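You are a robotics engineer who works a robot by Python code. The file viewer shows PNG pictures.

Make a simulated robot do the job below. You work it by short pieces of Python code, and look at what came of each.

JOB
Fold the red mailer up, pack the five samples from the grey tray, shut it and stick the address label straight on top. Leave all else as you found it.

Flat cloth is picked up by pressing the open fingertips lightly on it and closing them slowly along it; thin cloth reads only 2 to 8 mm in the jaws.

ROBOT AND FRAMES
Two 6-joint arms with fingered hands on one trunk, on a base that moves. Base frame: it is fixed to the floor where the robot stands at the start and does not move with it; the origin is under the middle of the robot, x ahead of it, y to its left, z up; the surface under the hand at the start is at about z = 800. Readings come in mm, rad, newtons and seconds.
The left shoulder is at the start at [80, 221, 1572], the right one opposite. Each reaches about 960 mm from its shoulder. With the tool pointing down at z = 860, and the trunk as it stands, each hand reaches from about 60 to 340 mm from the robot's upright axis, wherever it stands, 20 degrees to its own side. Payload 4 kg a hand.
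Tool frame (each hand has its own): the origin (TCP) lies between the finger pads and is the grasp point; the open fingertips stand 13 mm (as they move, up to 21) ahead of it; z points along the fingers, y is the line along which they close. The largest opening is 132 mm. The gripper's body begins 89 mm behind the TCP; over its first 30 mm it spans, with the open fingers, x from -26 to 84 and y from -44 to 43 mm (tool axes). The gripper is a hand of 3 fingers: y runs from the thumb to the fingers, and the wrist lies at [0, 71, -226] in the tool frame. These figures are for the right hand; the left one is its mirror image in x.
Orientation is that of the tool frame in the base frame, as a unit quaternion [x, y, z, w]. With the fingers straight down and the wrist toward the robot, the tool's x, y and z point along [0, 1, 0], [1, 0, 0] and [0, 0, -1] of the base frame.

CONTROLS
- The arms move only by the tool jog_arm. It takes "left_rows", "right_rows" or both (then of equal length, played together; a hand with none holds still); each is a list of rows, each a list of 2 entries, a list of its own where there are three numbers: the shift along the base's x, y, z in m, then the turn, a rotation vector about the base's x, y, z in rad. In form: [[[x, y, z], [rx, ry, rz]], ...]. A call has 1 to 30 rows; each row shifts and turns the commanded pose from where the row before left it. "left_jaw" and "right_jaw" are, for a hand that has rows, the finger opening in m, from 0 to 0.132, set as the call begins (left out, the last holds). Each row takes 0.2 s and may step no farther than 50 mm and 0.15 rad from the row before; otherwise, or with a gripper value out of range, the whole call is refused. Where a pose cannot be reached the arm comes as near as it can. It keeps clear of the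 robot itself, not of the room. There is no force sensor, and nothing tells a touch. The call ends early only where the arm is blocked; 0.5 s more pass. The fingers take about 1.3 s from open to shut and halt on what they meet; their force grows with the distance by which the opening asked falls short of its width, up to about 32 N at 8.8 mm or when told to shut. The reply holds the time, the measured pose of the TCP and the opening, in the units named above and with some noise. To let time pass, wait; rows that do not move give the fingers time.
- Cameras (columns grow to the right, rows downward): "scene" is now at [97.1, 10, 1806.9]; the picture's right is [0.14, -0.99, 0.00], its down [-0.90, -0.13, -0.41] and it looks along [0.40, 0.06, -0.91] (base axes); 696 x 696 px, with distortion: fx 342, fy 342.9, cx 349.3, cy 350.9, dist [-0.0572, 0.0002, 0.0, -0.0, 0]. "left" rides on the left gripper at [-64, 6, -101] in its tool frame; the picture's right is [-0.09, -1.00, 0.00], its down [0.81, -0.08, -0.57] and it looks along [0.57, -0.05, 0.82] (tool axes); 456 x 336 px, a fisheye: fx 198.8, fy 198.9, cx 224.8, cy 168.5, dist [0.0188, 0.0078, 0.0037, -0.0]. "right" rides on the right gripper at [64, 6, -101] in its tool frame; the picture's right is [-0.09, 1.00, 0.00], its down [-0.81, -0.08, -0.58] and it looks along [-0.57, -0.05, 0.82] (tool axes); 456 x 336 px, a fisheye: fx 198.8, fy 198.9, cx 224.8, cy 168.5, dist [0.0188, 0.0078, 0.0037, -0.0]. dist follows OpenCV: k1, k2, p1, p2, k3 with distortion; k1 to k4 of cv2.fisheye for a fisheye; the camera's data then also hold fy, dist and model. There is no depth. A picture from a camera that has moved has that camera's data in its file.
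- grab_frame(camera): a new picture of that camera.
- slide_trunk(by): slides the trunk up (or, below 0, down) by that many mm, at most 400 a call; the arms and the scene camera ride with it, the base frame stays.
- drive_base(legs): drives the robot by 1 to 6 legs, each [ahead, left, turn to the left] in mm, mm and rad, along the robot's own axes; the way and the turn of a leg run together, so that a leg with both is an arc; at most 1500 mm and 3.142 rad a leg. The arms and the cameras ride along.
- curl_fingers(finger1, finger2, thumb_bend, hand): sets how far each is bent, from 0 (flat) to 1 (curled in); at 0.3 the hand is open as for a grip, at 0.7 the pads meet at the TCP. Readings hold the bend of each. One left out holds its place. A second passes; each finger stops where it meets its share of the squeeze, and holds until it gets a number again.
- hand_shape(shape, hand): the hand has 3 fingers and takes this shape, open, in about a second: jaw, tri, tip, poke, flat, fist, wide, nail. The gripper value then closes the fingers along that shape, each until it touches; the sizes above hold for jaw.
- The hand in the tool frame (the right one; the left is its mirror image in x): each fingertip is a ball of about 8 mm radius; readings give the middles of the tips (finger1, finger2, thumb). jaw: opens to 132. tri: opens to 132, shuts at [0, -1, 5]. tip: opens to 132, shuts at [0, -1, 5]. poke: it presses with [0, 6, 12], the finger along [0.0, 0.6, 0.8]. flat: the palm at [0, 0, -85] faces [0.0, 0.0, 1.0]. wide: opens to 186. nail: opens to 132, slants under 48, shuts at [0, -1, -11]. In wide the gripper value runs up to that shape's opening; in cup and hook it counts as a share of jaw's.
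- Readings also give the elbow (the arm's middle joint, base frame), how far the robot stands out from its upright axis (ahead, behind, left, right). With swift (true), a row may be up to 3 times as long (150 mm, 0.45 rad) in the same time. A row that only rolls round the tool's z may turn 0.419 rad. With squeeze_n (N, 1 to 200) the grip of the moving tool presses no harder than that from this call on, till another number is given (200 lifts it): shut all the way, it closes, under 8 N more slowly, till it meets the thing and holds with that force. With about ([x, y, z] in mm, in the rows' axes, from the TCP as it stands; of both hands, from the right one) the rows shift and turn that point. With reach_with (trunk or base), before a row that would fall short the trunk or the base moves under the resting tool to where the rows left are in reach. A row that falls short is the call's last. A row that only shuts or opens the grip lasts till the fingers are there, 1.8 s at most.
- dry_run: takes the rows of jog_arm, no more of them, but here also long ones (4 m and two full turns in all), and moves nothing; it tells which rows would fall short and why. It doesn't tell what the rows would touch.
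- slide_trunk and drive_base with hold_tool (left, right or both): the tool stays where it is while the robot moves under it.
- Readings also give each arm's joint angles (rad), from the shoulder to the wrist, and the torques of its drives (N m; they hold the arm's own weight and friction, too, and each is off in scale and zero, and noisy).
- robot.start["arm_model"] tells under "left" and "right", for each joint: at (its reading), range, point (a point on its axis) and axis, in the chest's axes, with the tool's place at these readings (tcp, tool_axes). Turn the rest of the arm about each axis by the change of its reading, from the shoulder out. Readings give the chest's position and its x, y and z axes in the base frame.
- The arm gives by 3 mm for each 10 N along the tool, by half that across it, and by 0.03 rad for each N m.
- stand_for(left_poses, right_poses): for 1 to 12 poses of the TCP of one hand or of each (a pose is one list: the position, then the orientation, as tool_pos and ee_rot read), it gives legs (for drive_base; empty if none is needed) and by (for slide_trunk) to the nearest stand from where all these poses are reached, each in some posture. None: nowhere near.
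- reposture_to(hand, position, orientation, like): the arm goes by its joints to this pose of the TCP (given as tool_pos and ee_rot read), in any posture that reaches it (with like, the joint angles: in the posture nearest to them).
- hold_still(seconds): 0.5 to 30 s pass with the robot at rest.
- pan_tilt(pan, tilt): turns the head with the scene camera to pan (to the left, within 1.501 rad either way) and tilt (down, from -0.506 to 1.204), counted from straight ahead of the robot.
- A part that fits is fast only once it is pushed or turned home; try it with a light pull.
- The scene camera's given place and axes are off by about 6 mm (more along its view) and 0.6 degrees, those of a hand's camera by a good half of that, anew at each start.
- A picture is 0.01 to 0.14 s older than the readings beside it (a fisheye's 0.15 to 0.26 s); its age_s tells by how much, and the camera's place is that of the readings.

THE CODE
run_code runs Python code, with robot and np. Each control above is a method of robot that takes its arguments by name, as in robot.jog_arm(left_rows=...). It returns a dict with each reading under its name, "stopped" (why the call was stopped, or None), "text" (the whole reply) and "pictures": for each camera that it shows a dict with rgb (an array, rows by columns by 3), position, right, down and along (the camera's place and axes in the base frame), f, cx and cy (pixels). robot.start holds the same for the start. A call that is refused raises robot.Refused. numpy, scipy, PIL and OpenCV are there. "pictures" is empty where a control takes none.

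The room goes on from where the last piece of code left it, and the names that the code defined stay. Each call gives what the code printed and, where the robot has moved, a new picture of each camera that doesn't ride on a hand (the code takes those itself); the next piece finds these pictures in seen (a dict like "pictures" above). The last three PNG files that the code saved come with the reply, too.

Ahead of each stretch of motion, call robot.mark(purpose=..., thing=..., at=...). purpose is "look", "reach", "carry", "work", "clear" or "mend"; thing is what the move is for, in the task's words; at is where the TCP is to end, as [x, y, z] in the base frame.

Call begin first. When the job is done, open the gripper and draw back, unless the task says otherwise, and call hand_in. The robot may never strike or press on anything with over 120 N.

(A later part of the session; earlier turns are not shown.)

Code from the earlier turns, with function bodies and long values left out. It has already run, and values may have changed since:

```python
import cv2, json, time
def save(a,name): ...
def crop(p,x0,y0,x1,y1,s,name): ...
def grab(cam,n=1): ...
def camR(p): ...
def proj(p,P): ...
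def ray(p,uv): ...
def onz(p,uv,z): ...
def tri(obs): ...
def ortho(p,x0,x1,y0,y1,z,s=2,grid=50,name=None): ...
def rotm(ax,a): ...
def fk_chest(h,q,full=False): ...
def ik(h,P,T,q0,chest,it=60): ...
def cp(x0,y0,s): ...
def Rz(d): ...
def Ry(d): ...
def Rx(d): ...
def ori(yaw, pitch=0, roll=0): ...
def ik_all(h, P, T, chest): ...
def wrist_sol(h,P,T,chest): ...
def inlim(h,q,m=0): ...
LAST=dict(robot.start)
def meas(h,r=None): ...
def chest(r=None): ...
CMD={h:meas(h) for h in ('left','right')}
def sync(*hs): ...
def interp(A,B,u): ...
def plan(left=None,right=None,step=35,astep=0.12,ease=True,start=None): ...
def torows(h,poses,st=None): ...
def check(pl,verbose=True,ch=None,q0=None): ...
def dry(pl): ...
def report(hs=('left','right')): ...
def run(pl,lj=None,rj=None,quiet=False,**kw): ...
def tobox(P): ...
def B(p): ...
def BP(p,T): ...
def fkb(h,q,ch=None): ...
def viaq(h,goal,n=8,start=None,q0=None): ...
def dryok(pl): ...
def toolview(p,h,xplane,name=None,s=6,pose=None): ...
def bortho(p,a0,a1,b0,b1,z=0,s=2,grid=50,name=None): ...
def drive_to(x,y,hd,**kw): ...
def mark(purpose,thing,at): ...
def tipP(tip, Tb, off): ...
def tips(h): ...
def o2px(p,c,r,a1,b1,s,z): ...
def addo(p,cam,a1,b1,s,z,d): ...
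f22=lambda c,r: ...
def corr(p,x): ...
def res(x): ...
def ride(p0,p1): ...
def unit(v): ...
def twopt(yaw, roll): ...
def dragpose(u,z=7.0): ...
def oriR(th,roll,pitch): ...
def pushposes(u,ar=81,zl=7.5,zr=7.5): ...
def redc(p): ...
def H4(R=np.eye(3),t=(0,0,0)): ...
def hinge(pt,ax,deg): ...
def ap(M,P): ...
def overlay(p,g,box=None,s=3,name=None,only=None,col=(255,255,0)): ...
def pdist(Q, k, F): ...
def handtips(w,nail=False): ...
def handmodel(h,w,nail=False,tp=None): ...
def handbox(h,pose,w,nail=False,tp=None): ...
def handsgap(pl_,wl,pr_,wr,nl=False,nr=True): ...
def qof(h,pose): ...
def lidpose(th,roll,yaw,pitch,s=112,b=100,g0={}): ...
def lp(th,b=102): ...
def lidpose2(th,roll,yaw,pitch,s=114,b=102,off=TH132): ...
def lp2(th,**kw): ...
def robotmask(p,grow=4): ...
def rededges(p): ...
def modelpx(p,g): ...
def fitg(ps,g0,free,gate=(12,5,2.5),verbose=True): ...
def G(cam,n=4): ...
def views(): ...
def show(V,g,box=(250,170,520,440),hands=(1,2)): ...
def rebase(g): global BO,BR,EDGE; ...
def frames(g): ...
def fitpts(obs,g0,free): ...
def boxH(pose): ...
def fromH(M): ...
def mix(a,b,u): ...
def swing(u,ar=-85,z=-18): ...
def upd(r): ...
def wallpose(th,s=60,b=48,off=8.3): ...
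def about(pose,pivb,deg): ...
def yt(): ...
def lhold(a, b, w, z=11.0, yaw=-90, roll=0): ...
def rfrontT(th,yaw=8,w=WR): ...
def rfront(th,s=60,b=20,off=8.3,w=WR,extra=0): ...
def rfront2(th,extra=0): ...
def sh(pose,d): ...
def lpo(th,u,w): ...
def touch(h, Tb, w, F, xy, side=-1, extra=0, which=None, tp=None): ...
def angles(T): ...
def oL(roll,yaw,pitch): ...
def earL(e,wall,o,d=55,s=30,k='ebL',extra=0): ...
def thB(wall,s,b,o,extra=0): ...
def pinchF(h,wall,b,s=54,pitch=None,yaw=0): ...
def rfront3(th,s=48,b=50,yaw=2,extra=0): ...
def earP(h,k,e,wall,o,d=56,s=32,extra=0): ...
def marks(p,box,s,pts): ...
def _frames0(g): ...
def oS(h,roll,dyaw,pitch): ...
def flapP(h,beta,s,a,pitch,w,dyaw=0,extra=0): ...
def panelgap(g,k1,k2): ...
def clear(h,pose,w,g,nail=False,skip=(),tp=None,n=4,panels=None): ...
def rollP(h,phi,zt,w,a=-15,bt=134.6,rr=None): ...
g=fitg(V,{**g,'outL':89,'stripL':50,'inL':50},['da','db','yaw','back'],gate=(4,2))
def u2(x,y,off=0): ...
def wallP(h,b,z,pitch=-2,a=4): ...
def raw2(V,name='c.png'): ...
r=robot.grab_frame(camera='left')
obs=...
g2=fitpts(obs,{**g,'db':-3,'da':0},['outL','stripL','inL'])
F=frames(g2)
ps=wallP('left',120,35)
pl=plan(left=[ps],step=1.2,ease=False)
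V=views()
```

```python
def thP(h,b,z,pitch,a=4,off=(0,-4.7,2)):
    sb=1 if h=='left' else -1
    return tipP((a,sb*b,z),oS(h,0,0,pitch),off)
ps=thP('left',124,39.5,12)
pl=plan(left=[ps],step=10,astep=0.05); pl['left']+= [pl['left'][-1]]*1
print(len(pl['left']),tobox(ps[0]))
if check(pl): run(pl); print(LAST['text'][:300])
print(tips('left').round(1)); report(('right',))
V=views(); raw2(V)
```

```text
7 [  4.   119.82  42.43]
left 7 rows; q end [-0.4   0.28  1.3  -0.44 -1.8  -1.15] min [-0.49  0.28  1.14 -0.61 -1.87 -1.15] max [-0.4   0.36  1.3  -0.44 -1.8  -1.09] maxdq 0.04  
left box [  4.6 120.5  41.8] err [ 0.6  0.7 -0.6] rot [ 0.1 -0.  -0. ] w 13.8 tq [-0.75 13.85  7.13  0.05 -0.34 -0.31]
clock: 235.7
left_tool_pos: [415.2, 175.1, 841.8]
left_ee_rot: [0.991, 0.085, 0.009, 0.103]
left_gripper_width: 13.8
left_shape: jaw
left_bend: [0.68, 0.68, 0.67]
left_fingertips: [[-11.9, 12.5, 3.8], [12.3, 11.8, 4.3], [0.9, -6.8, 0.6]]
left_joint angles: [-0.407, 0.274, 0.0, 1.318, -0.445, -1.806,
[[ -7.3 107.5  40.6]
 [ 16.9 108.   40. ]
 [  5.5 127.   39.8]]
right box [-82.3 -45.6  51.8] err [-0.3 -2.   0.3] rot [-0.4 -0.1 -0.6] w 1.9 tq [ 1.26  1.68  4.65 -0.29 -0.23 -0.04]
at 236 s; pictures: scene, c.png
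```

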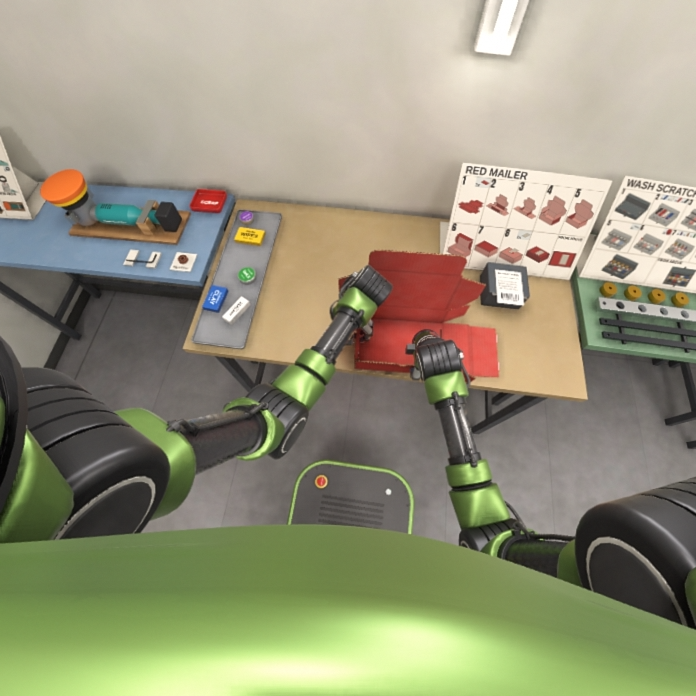

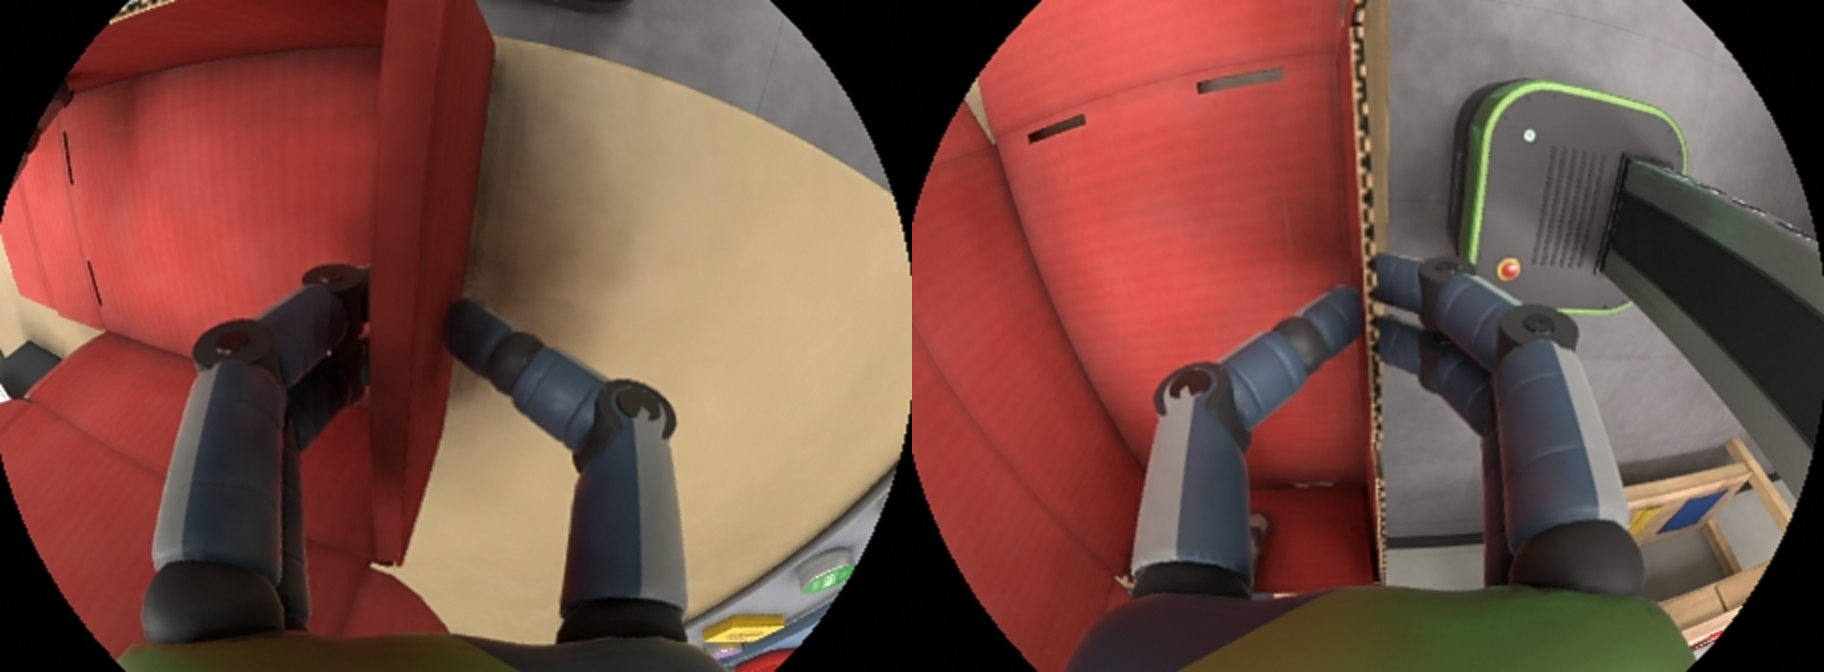

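```python
print(LAST['text']); print([k for k in LAST.keys()])
g.update(outL=90,stripL=90,inL=90,efL=90,ebL=90,back=90)
g2=fitg(V,g,['da','db','dz','yaw','roll','pitch','back','lid','front']); 
show(V,g2 if isinstance(g2,dict) else g)
crop(V[2],110,220,250,310,10,'c.png')
```

```text
clock: 235.7
left_tool_pos: [415.2, 175.1, 841.8]
left_ee_rot: [0.991, 0.085, 0.009, 0.103]
left_gripper_width: 13.8
left_shape: jaw
left_bend: [0.68, 0.68, 0.67]
left_fingertips: [[-11.9, 12.5, 3.8], [12.3, 11.8, 4.3], [0.9, -6.8, 0.6]]
left_joint angles: [-0.407, 0.274, 0.0, 1.318, -0.445, -1.806, -1.155]
left_joint torques: [-0.75, 13.85, 0.48, 7.13, 0.05, -0.34, -0.31]
left_elbow: [90.2, 255.3, 1110.2]
right_tool_pos: [358.0, -3.4, 851.8]
right_ee_rot: [0.773, -0.635, 0.003, 0.002]
right_gripper_width: 1.9
right_shape: jaw
right_bend: [0.71, 0.71, 0.72]
right_fingertips: [[12.0, 6.8, 3.5], [-11.8, 6.4, 3.8], [0.0, -7.4, 2.4]]
right_joint angles: [-0.325, -0.192, 0.0, 1.854, -0.185, -0.981, -2.868]
right_joint torques: [1.26, 1.68, 0.48, 4.65, -0.29, -0.23, -0.04]
right_elbow: [-29.7, -157.5, 1087.1]
left joints allow a turn about the tool's z of: [1.745, -0.524]
trunk travel left (down, up): [-714.0, 126.0]
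robot x, y, heading: [-98.5, 70.3, 0.106]
stands out: [574.0, 290.0, 315.0, 311.0]
chest position: [-96.7, 69.1, 1460.1]
chest axes: [[0.9948, 0.1021, -0.0012], [-0.1021, 0.9948, -0.0003], [0.0011, 0.0004, 1.0]]
head pan, tilt: [0.141, 1.148]
['stopped', 'text', 'clock', 'left_tool_pos', 'left_ee_rot', 'left_gripper_width', 'left_shape', 'left_bend', 'left_fingertips', 'left_joint angles', 'left_joint torques', 'left_elbow', 'right_tool_pos', 'right_ee_rot', 'right_gripper_width', 'right_shape', 'right_bend', 'right_fingertips', 'right_joint angles', 'right_joint torques', 'right_elbow', 'trunk travel left (down, up)', 'robot x, y, heading', 'stands out', 'chest position', 'chest axes', 'head pan, tilt', 'pictures', 'arm_model', "left joints allow a turn about the tool's z of", "right joints allow a turn about the tool's z of", 'stopped in row 10 (right hand)']
{'da': 2.6, 'db': -0.8, 'dz': 4.9, 'yaw': -0.9, 'roll': 0.1, 'pitch': 5.4, 'back': 88.3, 'lid': -2.4, 'front': 90.8} n [299, 324, 240] of [386, 324, 280] rms 0.45
at 236 s; pictures: a.png, b.png, c.png
```

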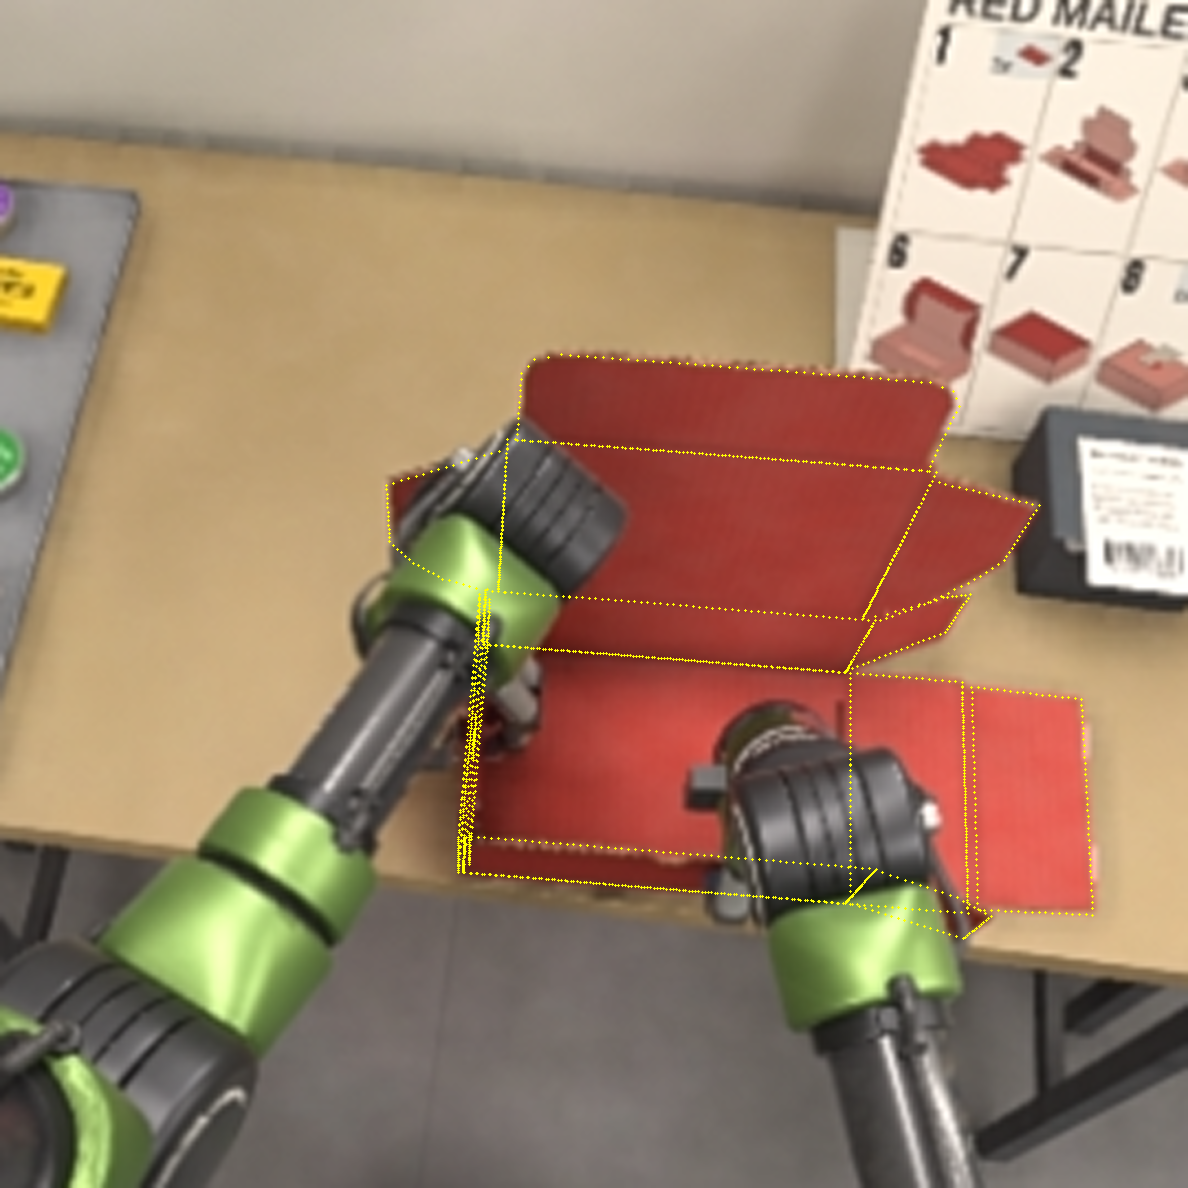

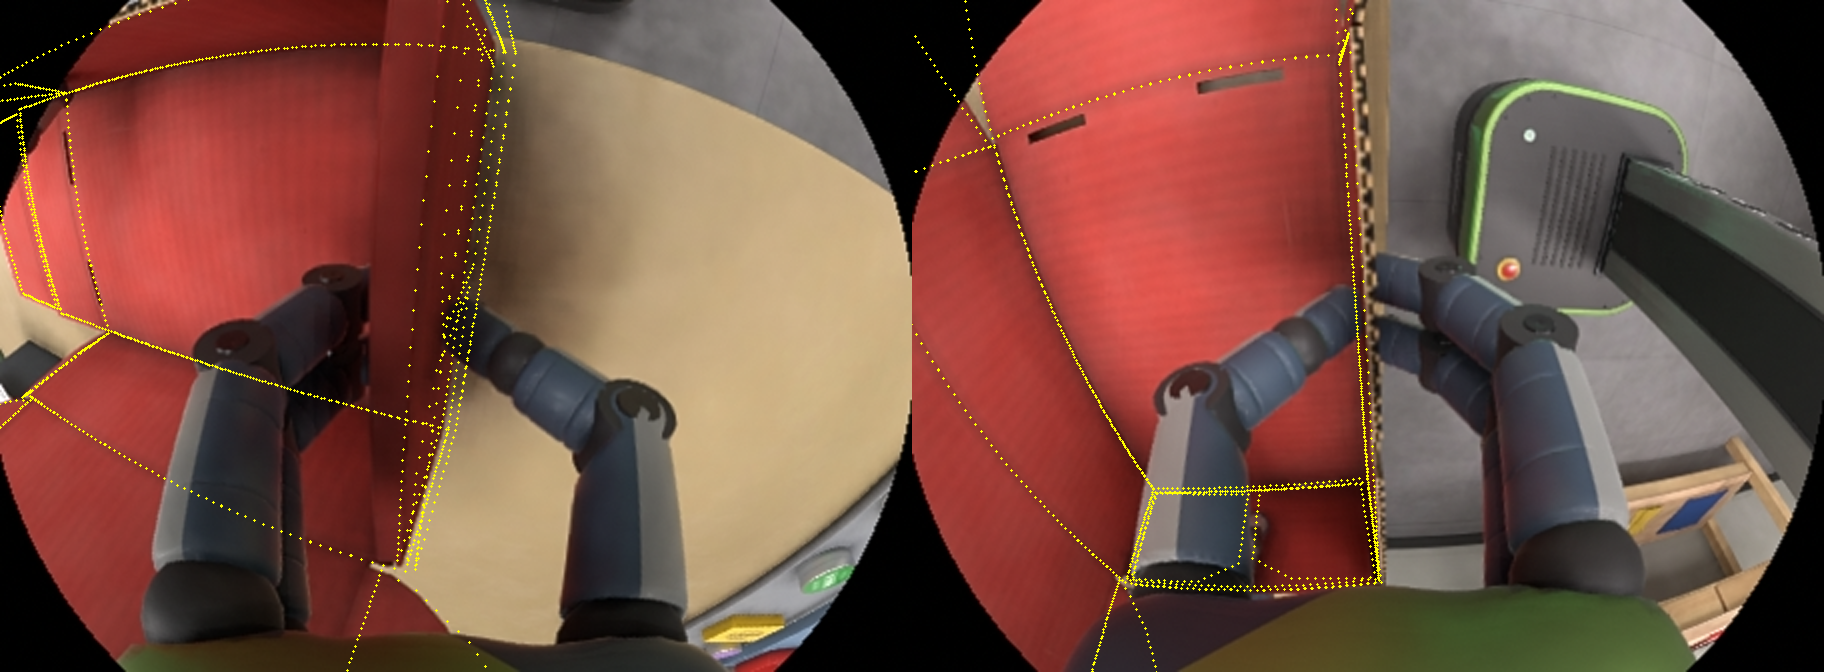

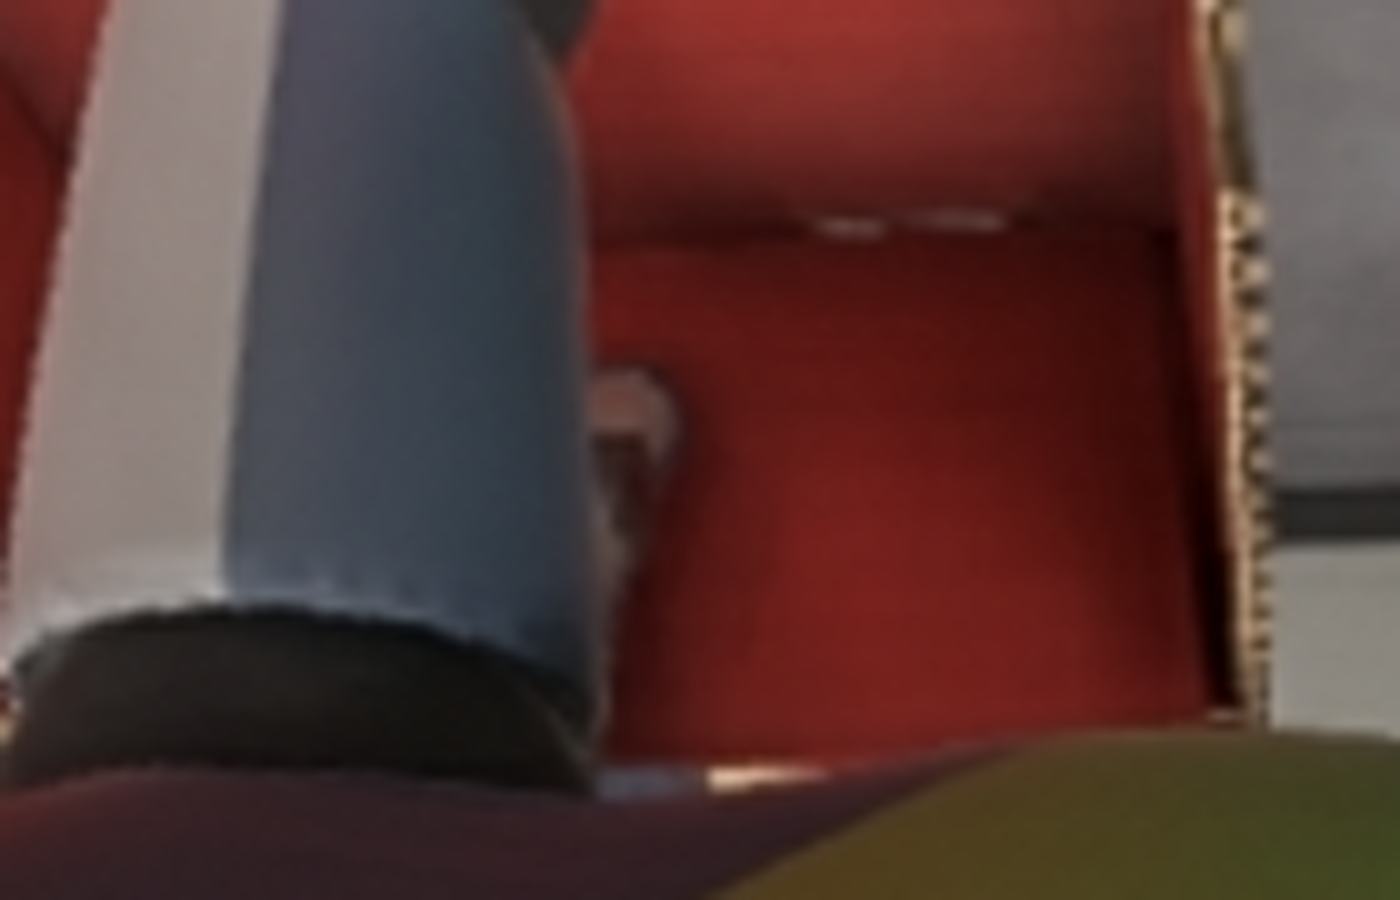

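```python
ps=thP('left',123.5,31,-2)
mark('work','press the left inner wall down into its slots',ps[0])
pl=plan(left=[ps],step=10,astep=0.06)
print(len(pl['left']),tobox(ps[0]))
if check(pl): run(pl); print(LAST['text'][:300], [l for l in LAST['text'].split('\n') if ':' not in l or 'click' in l])
print(tips('left').round(1)); report(('right',))
V=views(); raw2(V,'a.png')
g2=fitg(V,{**g,'pitch':1},['da','db','dz','yaw','roll','pitch','back','lid','front']); 
crop(V[2],110,220,250,310,10,'c.png'); crop(V[1],170,0,290,300,4,'b.png');
```

```text
6 [  4.   118.73  32.83]
left 6 rows; q end [-0.5   0.39  1.09 -0.63 -1.86 -1.06] min [-0.5   0.29  1.09 -0.63 -1.86 -1.14] max [-0.41  0.39  1.28 -0.46 -1.81 -1.06] maxdq 0.05  
left box [  5.5 118.4  38.8] err [ 1.5 -0.3  6. ] rot [-0.1 -0.3  0. ] w 13.2 tq [-2.73 11.18  3.11  0.37  0.23 -0.15]
clock: 237.2
left_tool_pos: [416.4, 173.2, 838.8]
left_ee_rot: [0.996, 0.086, 0.001, -0.017]
left_gripper_width: 13.2
left_shape: jaw
left_bend: [0.69, 0.69, 0.67]
left_fingertips: [[-11.7, 10.3, 1.9], [11.5, 10.7, 3.9], [-0.3, -8.3, 1.8]]
left_joint angles: [-0.506, 0.37, 0.0, 1.127, -0.63, -1.88,  []
[[ -6.2 108.2  36.5]
 [ 17.  107.8  34.6]
 [  5.2 126.7  37.3]]
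right box [-82.  -45.9  51.9] err [-0.  -2.3  0.4] rot [-0.4 -0.1 -0.5] w 1.8 tq [ 1.63  0.88  4.72  0.13 -0.49 -0.02]
{'da': 1.8, 'db': -0.9, 'dz': 0.7, 'yaw': -0.7, 'roll': 0.3, 'pitch': 0.6, 'back': 87.0, 'lid': 1.0, 'front': 87.5} n [334, 277, 236] of [423, 277, 277] rms 0.50
at 237 s; pictures: scene, a.png, c.png, b.png
```

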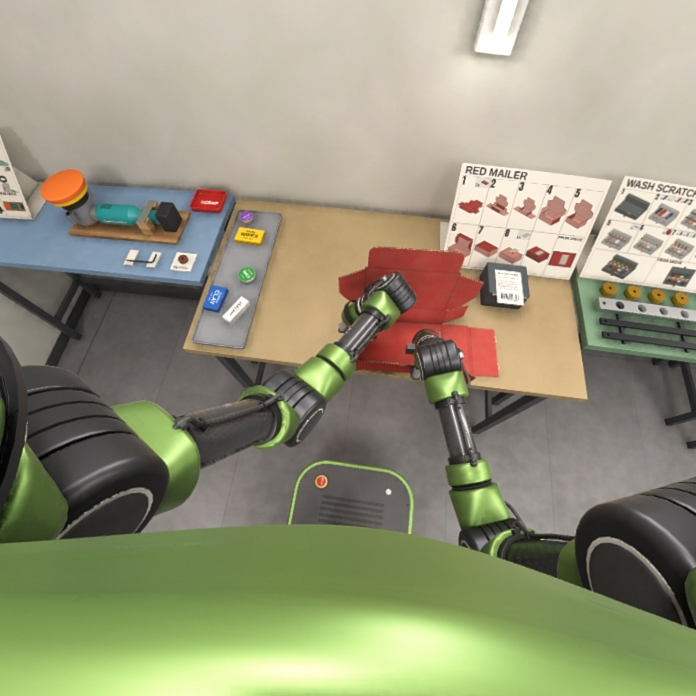

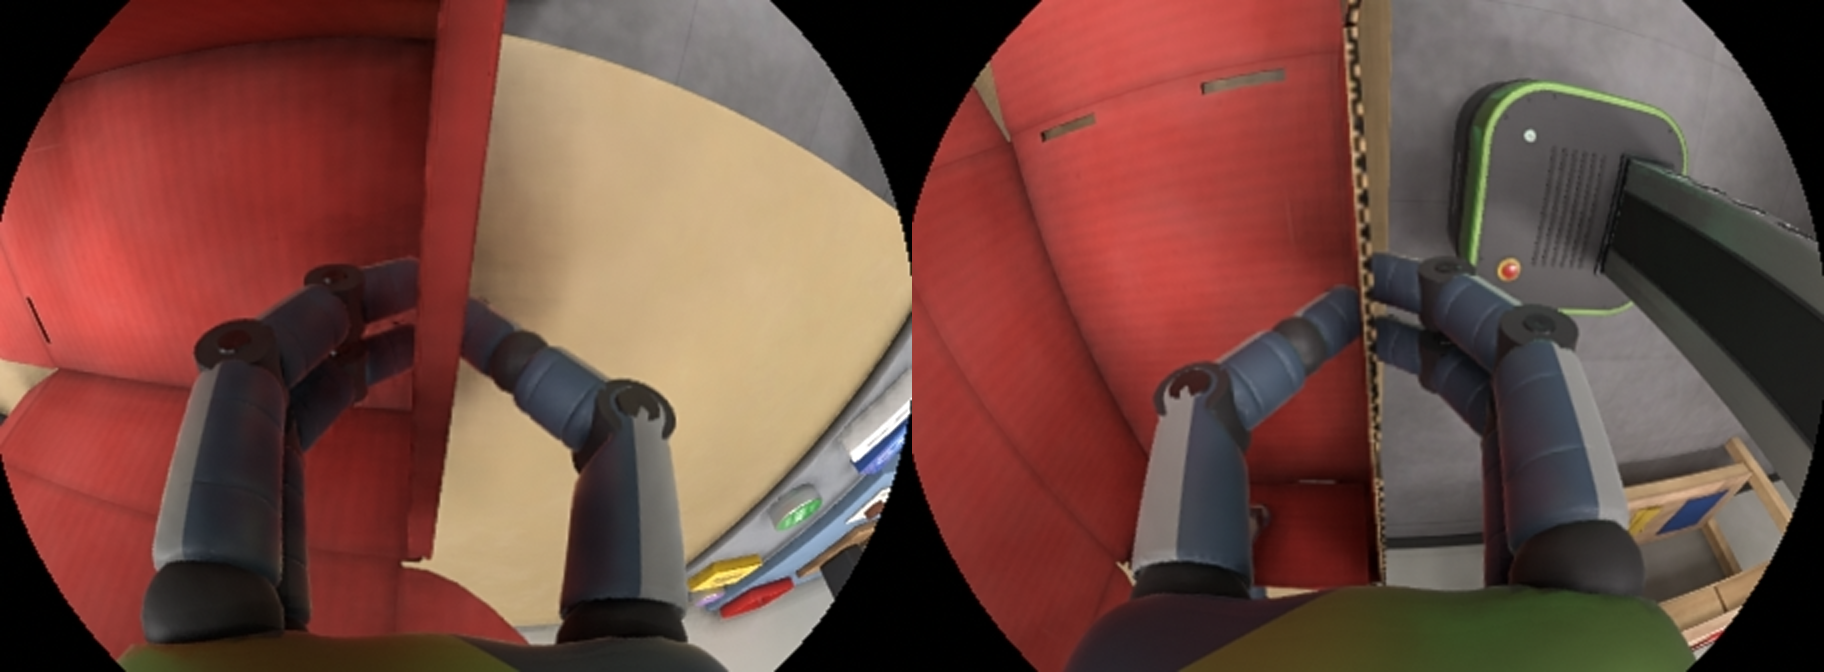

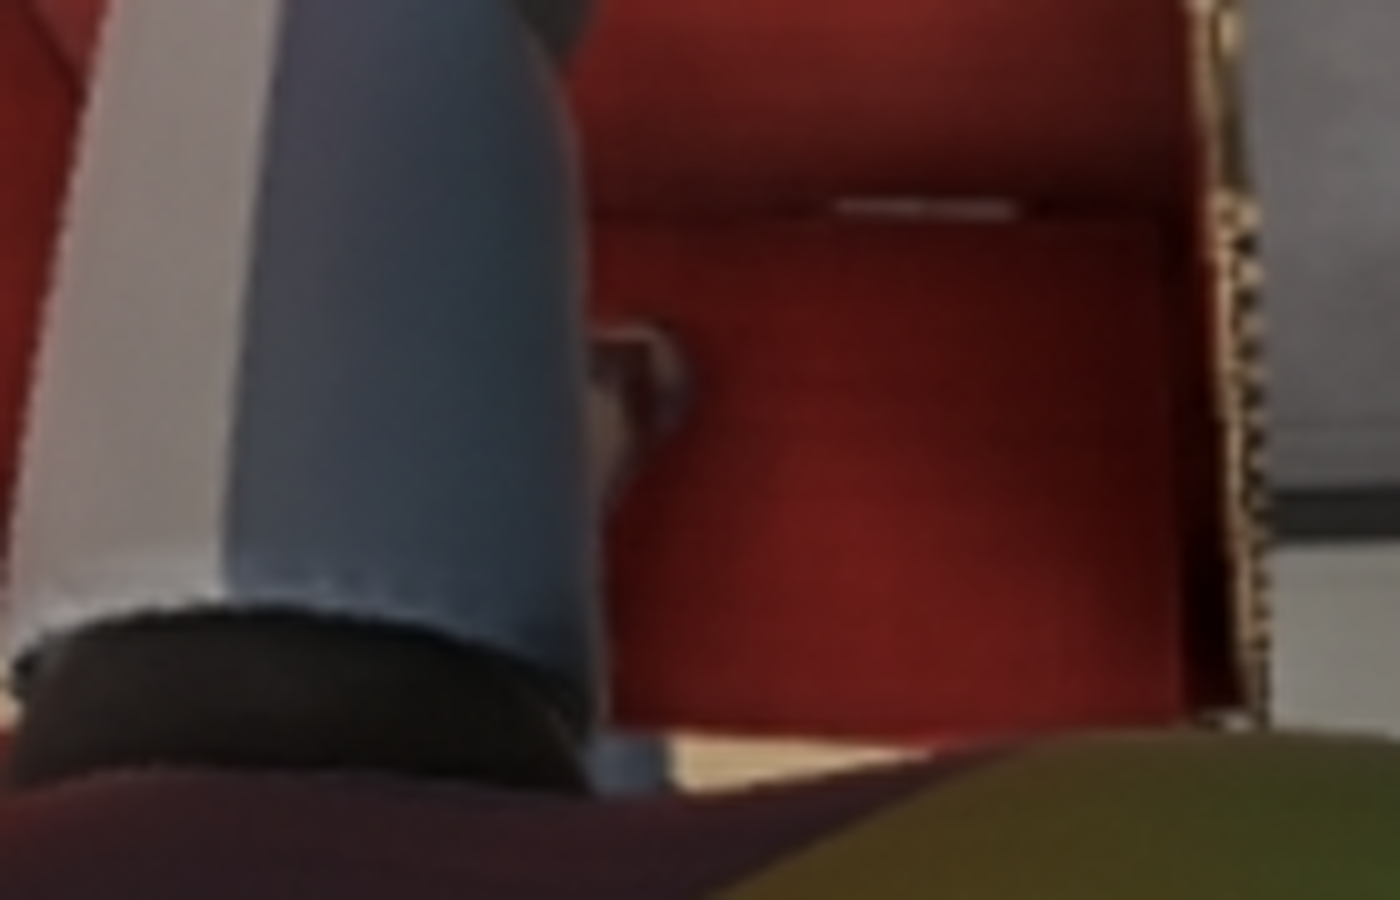

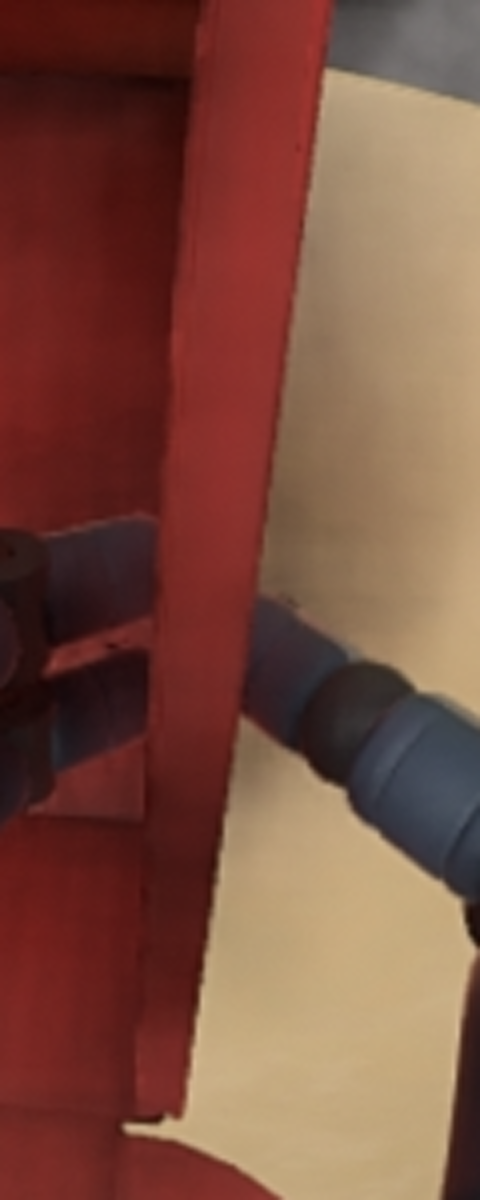

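```python
z0=B((0,0,0))[2]
def onb(p,uv,z): return tobox(onz(p,uv,z0+z))
def cu(x,y,x0,y0,s): return (x0+(x+.5)/s-.5,y0+(y+.5)/s-.5)
for nm,(x,y),z in [('tab l',(835,205),3.5),('tab r',(1015,212),3.5),('corner',(1160,222),6)]:
    print(nm,onb(V[2],cu(x,y,110,220,10),z).round(1))
print('R slots',[onb(V[2],u2(x,y,912),3).round(1) for x,y in [(1203,90),(1284,75),(1043,137),(1096,121)]])
print('cam R',tobox(V[2]['position']).round(1),'cam L',tobox(V[1]['position']).round(1))
for z in (77,80,83):
    print(z,[onb(V[1],cu(x,y,170,0,4),z).round(1) for x,y in [(198,20),(328,20),(160,500),(270,500),(135,1115),(183,1115)]])
im=V[2]['rgb'].astype(float)
fs=[G('right',3)['rgb'].astype(float) for i in range(4)]
a=np.mean(fs,0); a=(np.clip(a/120,0,1)**0.8*255).astype(np.uint8); crop(a,160,225,240,300,14,'c.png');
```

```text
tab l [-28.2 116.5   3.5]
tab r [-52.9 118.7   3.5]
corner [-72.7 118.5   6. ]
R slots [array([ -26. , -118.6,    3. ]), array([ -58.4, -118.9,    3. ]), array([  58. , -119.3,    3. ]), array([  25.7, -117.9,    3. ])]
cam R [ -86.7 -108.3  160.7] cam L [-61.1 108.8 137.4]
77 [array([-72.1, 108.6,  77. ]), array([-73.1, 117.4,  77. ]), array([-34.8, 108.3,  77. ]), array([-35.4, 117.4,  77. ]), array([ 85.7, 107.5,  77. ]), array([ 85.1, 116.5,  77. ])]
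80 [array([-71.5, 108.6,  80. ]), array([-72.5, 117. ,  80. ]), array([-36.1, 108.3,  80. ]), array([-36.7, 116.9,  80. ]), array([ 78.4, 107.5,  80. ]), array([ 77.8, 116.1,  80. ])]
83 [array([-71. , 108.6,  83. ]), array([-71.9, 116.6,  83. ]), array([-37.4, 108.4,  83. ]), array([-37.9, 116.5,  83. ]), array([ 71.1, 107.6,  83. ]), array([ 70.6, 115.7,  83. ])]
at 237 s; pictures: c.png
```

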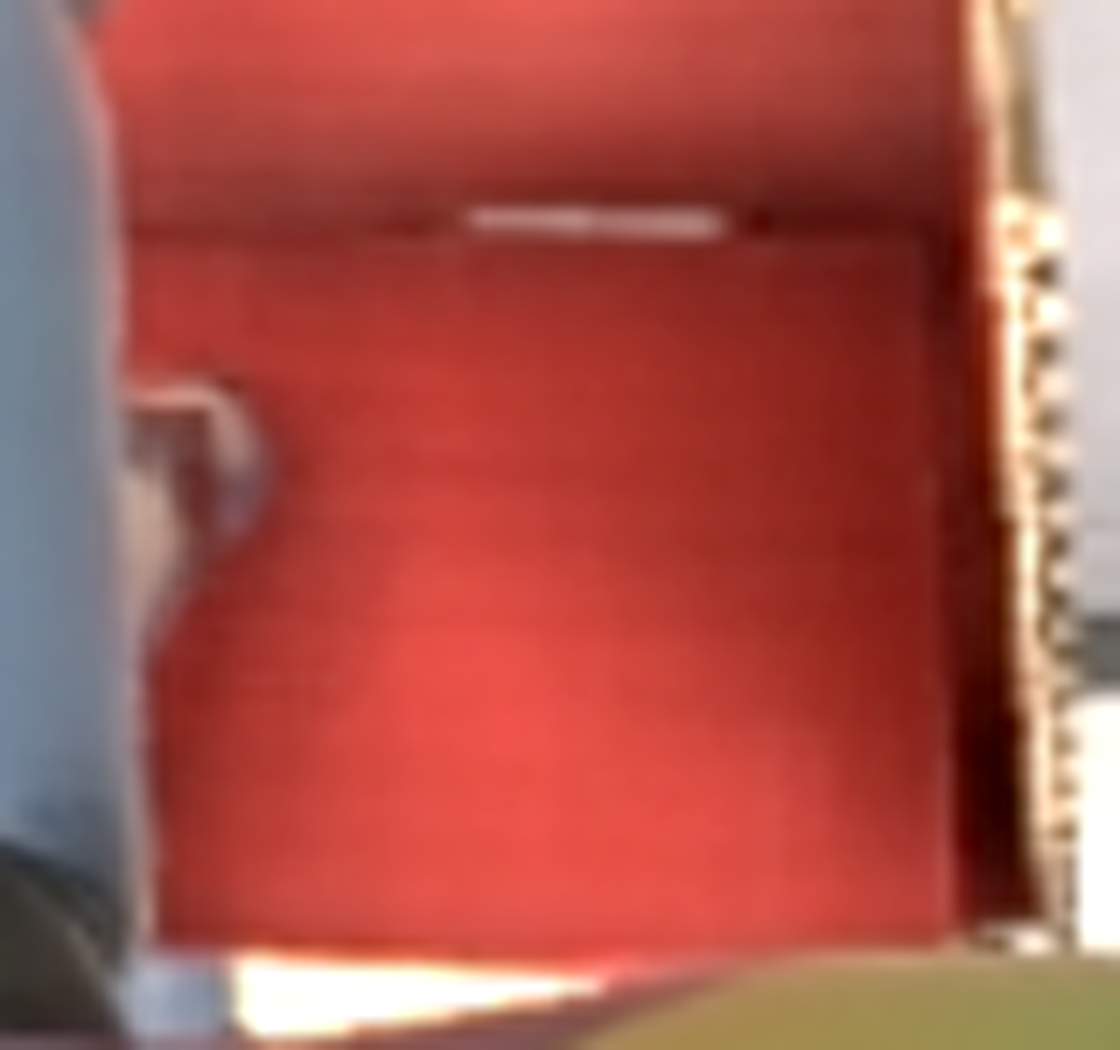

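```python
ps=wallP('left',119.5,15.5,0)
print(clear('left',ps,12,{**g,'db':-3},n=5),handsgap(ps,12,CMD['right'],2,nr=False))
mark('work','press the foot of the left inner wall out into its slots',ps[0])
sync('left')
pl=plan(left=[ps],step=6); pl['left']=[CMD['left']]+pl['left']
if check(pl): run(pl,lj=17)
print(tips('left').round(1))
V=views(); crop(V[2],110,220,250,310,10,'a.png')
run({'left':[ps]},lj=0); print(LAST['text'])
print(tips('left').round(1)); report(('right',))
V=views(); raw2(V,'b.png'); 
def enh(cam='right',n=4,box=(160,225,240,300),s=14,name='c.png',top=120):
    a=np.mean([G(cam,3)['rgb'].astype(float) for i in range(n)],0); a=(np.clip(a/top,0,1)**0.8*255).astype(np.uint8); return crop(a,*box,s,name)
enh();
```

```text
[('inL/f2tip', 0.8), ('outL/thtip', 2.3), ('ebL/f2tip', 3.9), ('efL/f1tip', 4.1), ('base/f1tip', 4.5)] (43, 'wrist', 'palm')
left 6 rows; q end [-0.49  0.37  1.07 -0.6  -1.82 -1.05] min [-0.5   0.37  1.07 -0.63 -1.87 -1.07] max [-0.49  0.38  1.11 -0.6  -1.82 -1.05] maxdq 0.01  
left box [  3.4 119.3  16. ] err [-0.6 -0.2 -4. ] rot [ 0.1  0.1 -0.1] w 17.4 tq [-0.22 12.75  4.3  -0.41 -0.15  0.  ]
[[ -8.5 105.5  12. ]
 [ 15.5 106.   11.7]
 [  4.5 130.7  14.5]]
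left box [  4.5 119.2  14.8] err [ 0.5 -0.3 -5.2] rot [ 0.   0.1 -0.2] w 15.5 tq [ 1.27 12.07  4.53 -0.69 -0.43 -0.15]
clock: 239.5
left_tool_pos: [415.3, 173.8, 814.8]
left_ee_rot: [0.996, 0.084, -0.001, 0.0]
left_gripper_width: 15.5
left_shape: jaw
left_bend: [0.69, 0.69, 0.67]
left_fingertips: [[-12.3, 11.9, 3.4], [11.9, 11.8, 3.1], [0.8, -8.1, -0.3]]
left_joint angles: [-0.494, 0.37, 0.0, 1.066, -0.595, -1.81, -1.044]
left_joint torques: [1.27, 12.07, 1.23, 4.53, -0.69, -0.43, -0.15]
left_elbow: [118.0, 232.3, 1124.9]
right_tool_pos: [358.1, -3.7, 851.9]
right_ee_rot: [0.773, -0.635, 0.003, 0.002]
right_gripper_width: 1.8
right_shape: jaw
right_bend: [0.71, 0.71, 0.72]
right_fingertips: [[12.0, 6.8, 3.5], [-11.8, 6.4, 3.8], [0.0, -7.4, 2.4]]
right_joint angles: [-0.325, -0.192, 0.0, 1.854, -0.183, -0.983, -2.868]
right_joint torques: [1.32, 0.6, 0.42, 4.72, -0.21, -0.14, -0.05]
right_elbow: [-24.6, -158.7, 1084.9]
left joints allow a turn about the tool's z of: [1.92, -0.698]
trunk travel left (down, up): [-714.0, 126.0]
robot x, y, heading: [-98.5, 70.2, 0.106]
stands out: [580.0, 290.0, 318.0, 312.0]
chest position: [-95.8, 68.0, 1461.0]
chest axes: [[0.9948, 0.102, -0.0009], [-0.102, 0.9948, 0.0002], [0.0009, -0.0001, 1.0]]
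head pan, tilt: [0.141, 1.148]
[[ -7.8 107.3  11.4]
 [ 16.4 107.3  11.7]
 [  5.3 127.3  15.1]]
right box [-82.2 -45.9  51.9] err [-0.2 -2.3  0.4] rot [-0.4 -0.1 -0.6] w 1.8 tq [ 1.32  0.6   4.72 -0.21 -0.14 -0.05]
at 240 s; pictures: scene, a.png, b.png, c.png
```

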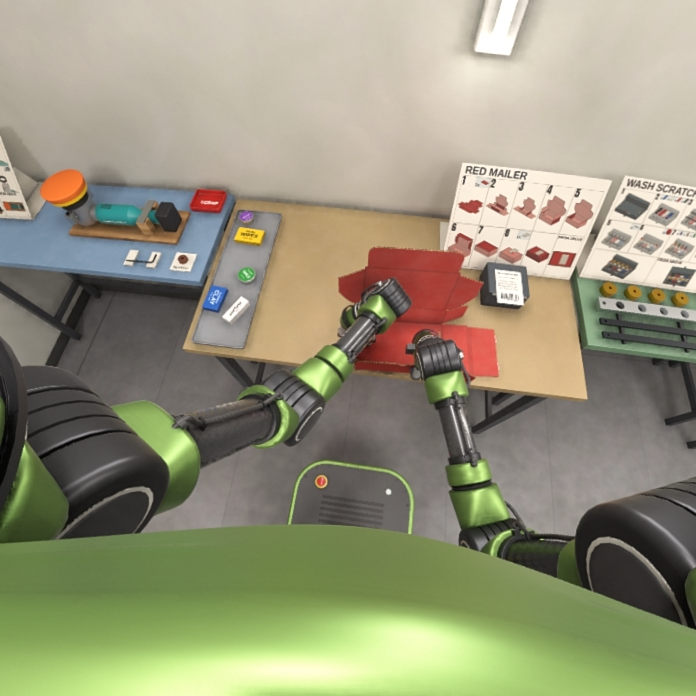

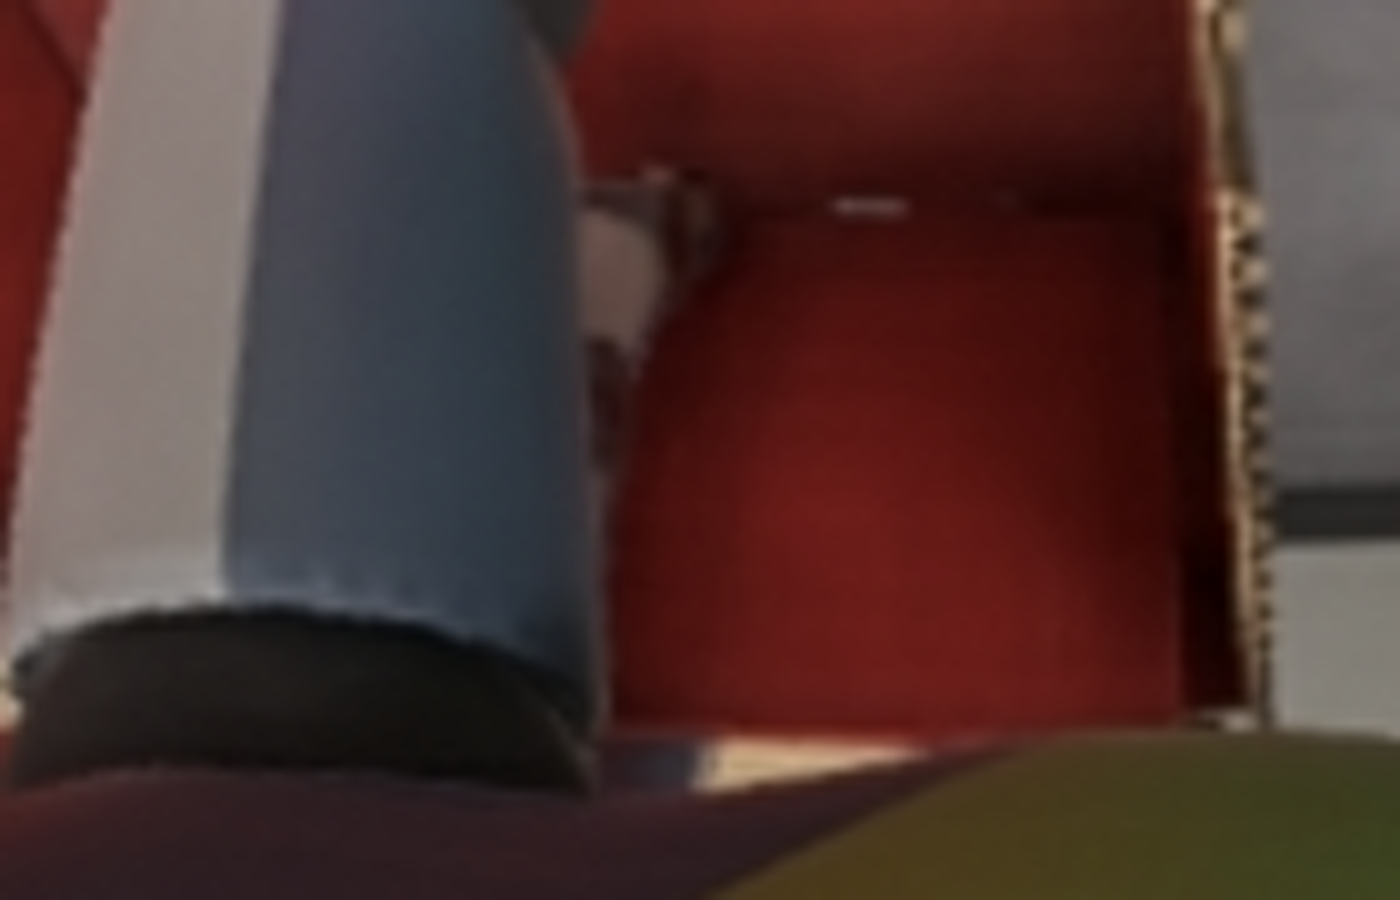

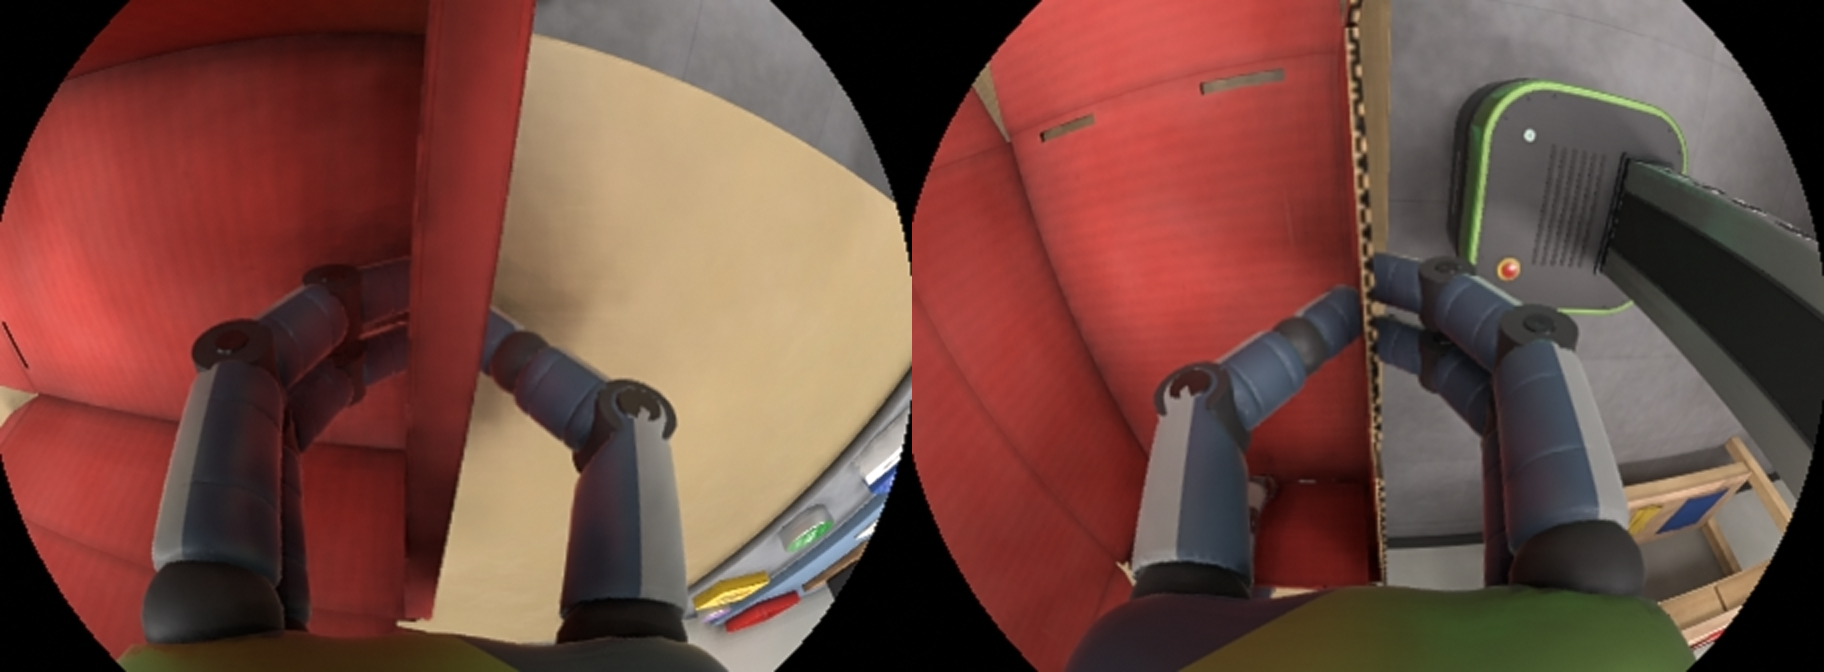

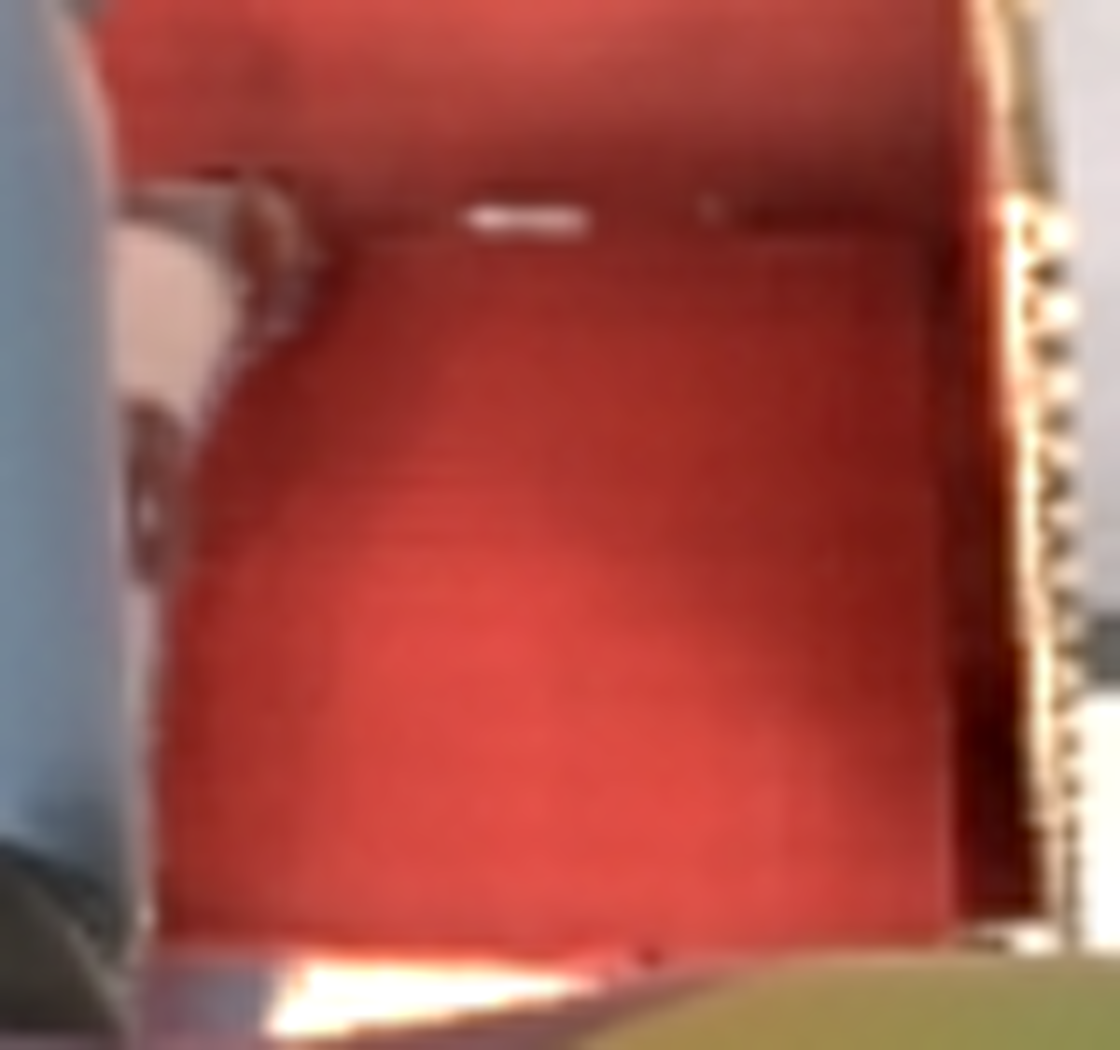

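```python
gg={**g,'db':-3,'outL':94}
ps=thP('left',129,42,-3,a=0,off=(0,-26,4.4))
mid=thP('left',129,22,0,a=3,off=(0,-26,4.4))
for p_ in (mid,ps): print(tobox(p_[0]).round(1),clear('left',p_,50,gg,n=3),handsgap(p_,50,CMD['right'],2,nr=False))
mark('work','let go of the left inner wall to check that it holds',ps[0])
pl=plan(left=[mid,ps],step=12); pl['left']=[CMD['left']]+pl['left']
if check(pl): run(pl,lj=50)
print(tips('left').round(1))
V=views(); raw2(V,'b.png'); enh(); enh('left',3,(130,0,300,300),4,'a.png',200);
```

```text
[  3.  103.   26.4] [('outL/thtip', 6.2), ('ebL/thtip', 8.6), ('efL/thtip', 8.9)] (35, 'wrist', 'palm')
[  0.  102.8  45. ] [('outL/thtip', 7.6), ('efL/thtip', 8.4), ('ebL/thtip', 9.4)] (35, 'wrist', 'palm')
left 6 rows; q end [-0.54  0.4   1.09 -0.63 -1.91 -1.05] min [-0.54  0.37  1.06 -0.63 -1.91 -1.05] max [-0.49  0.4   1.09 -0.59 -1.81 -1.03] maxdq 0.04  
left box [ -2.4 101.8  40.4] err [-2.4 -1.  -4.6] rot [0.4 0.5 0. ] w 51.0 tq [-0.28 15.48  6.13 -0.67 -0.33 -0.17]
[[-14.1  69.3  33.8]
 [ 10.1  68.5  33.1]
 [ -2.5 136.3  38.8]]
at 242 s; pictures: scene, b.png, c.png, a.png
```

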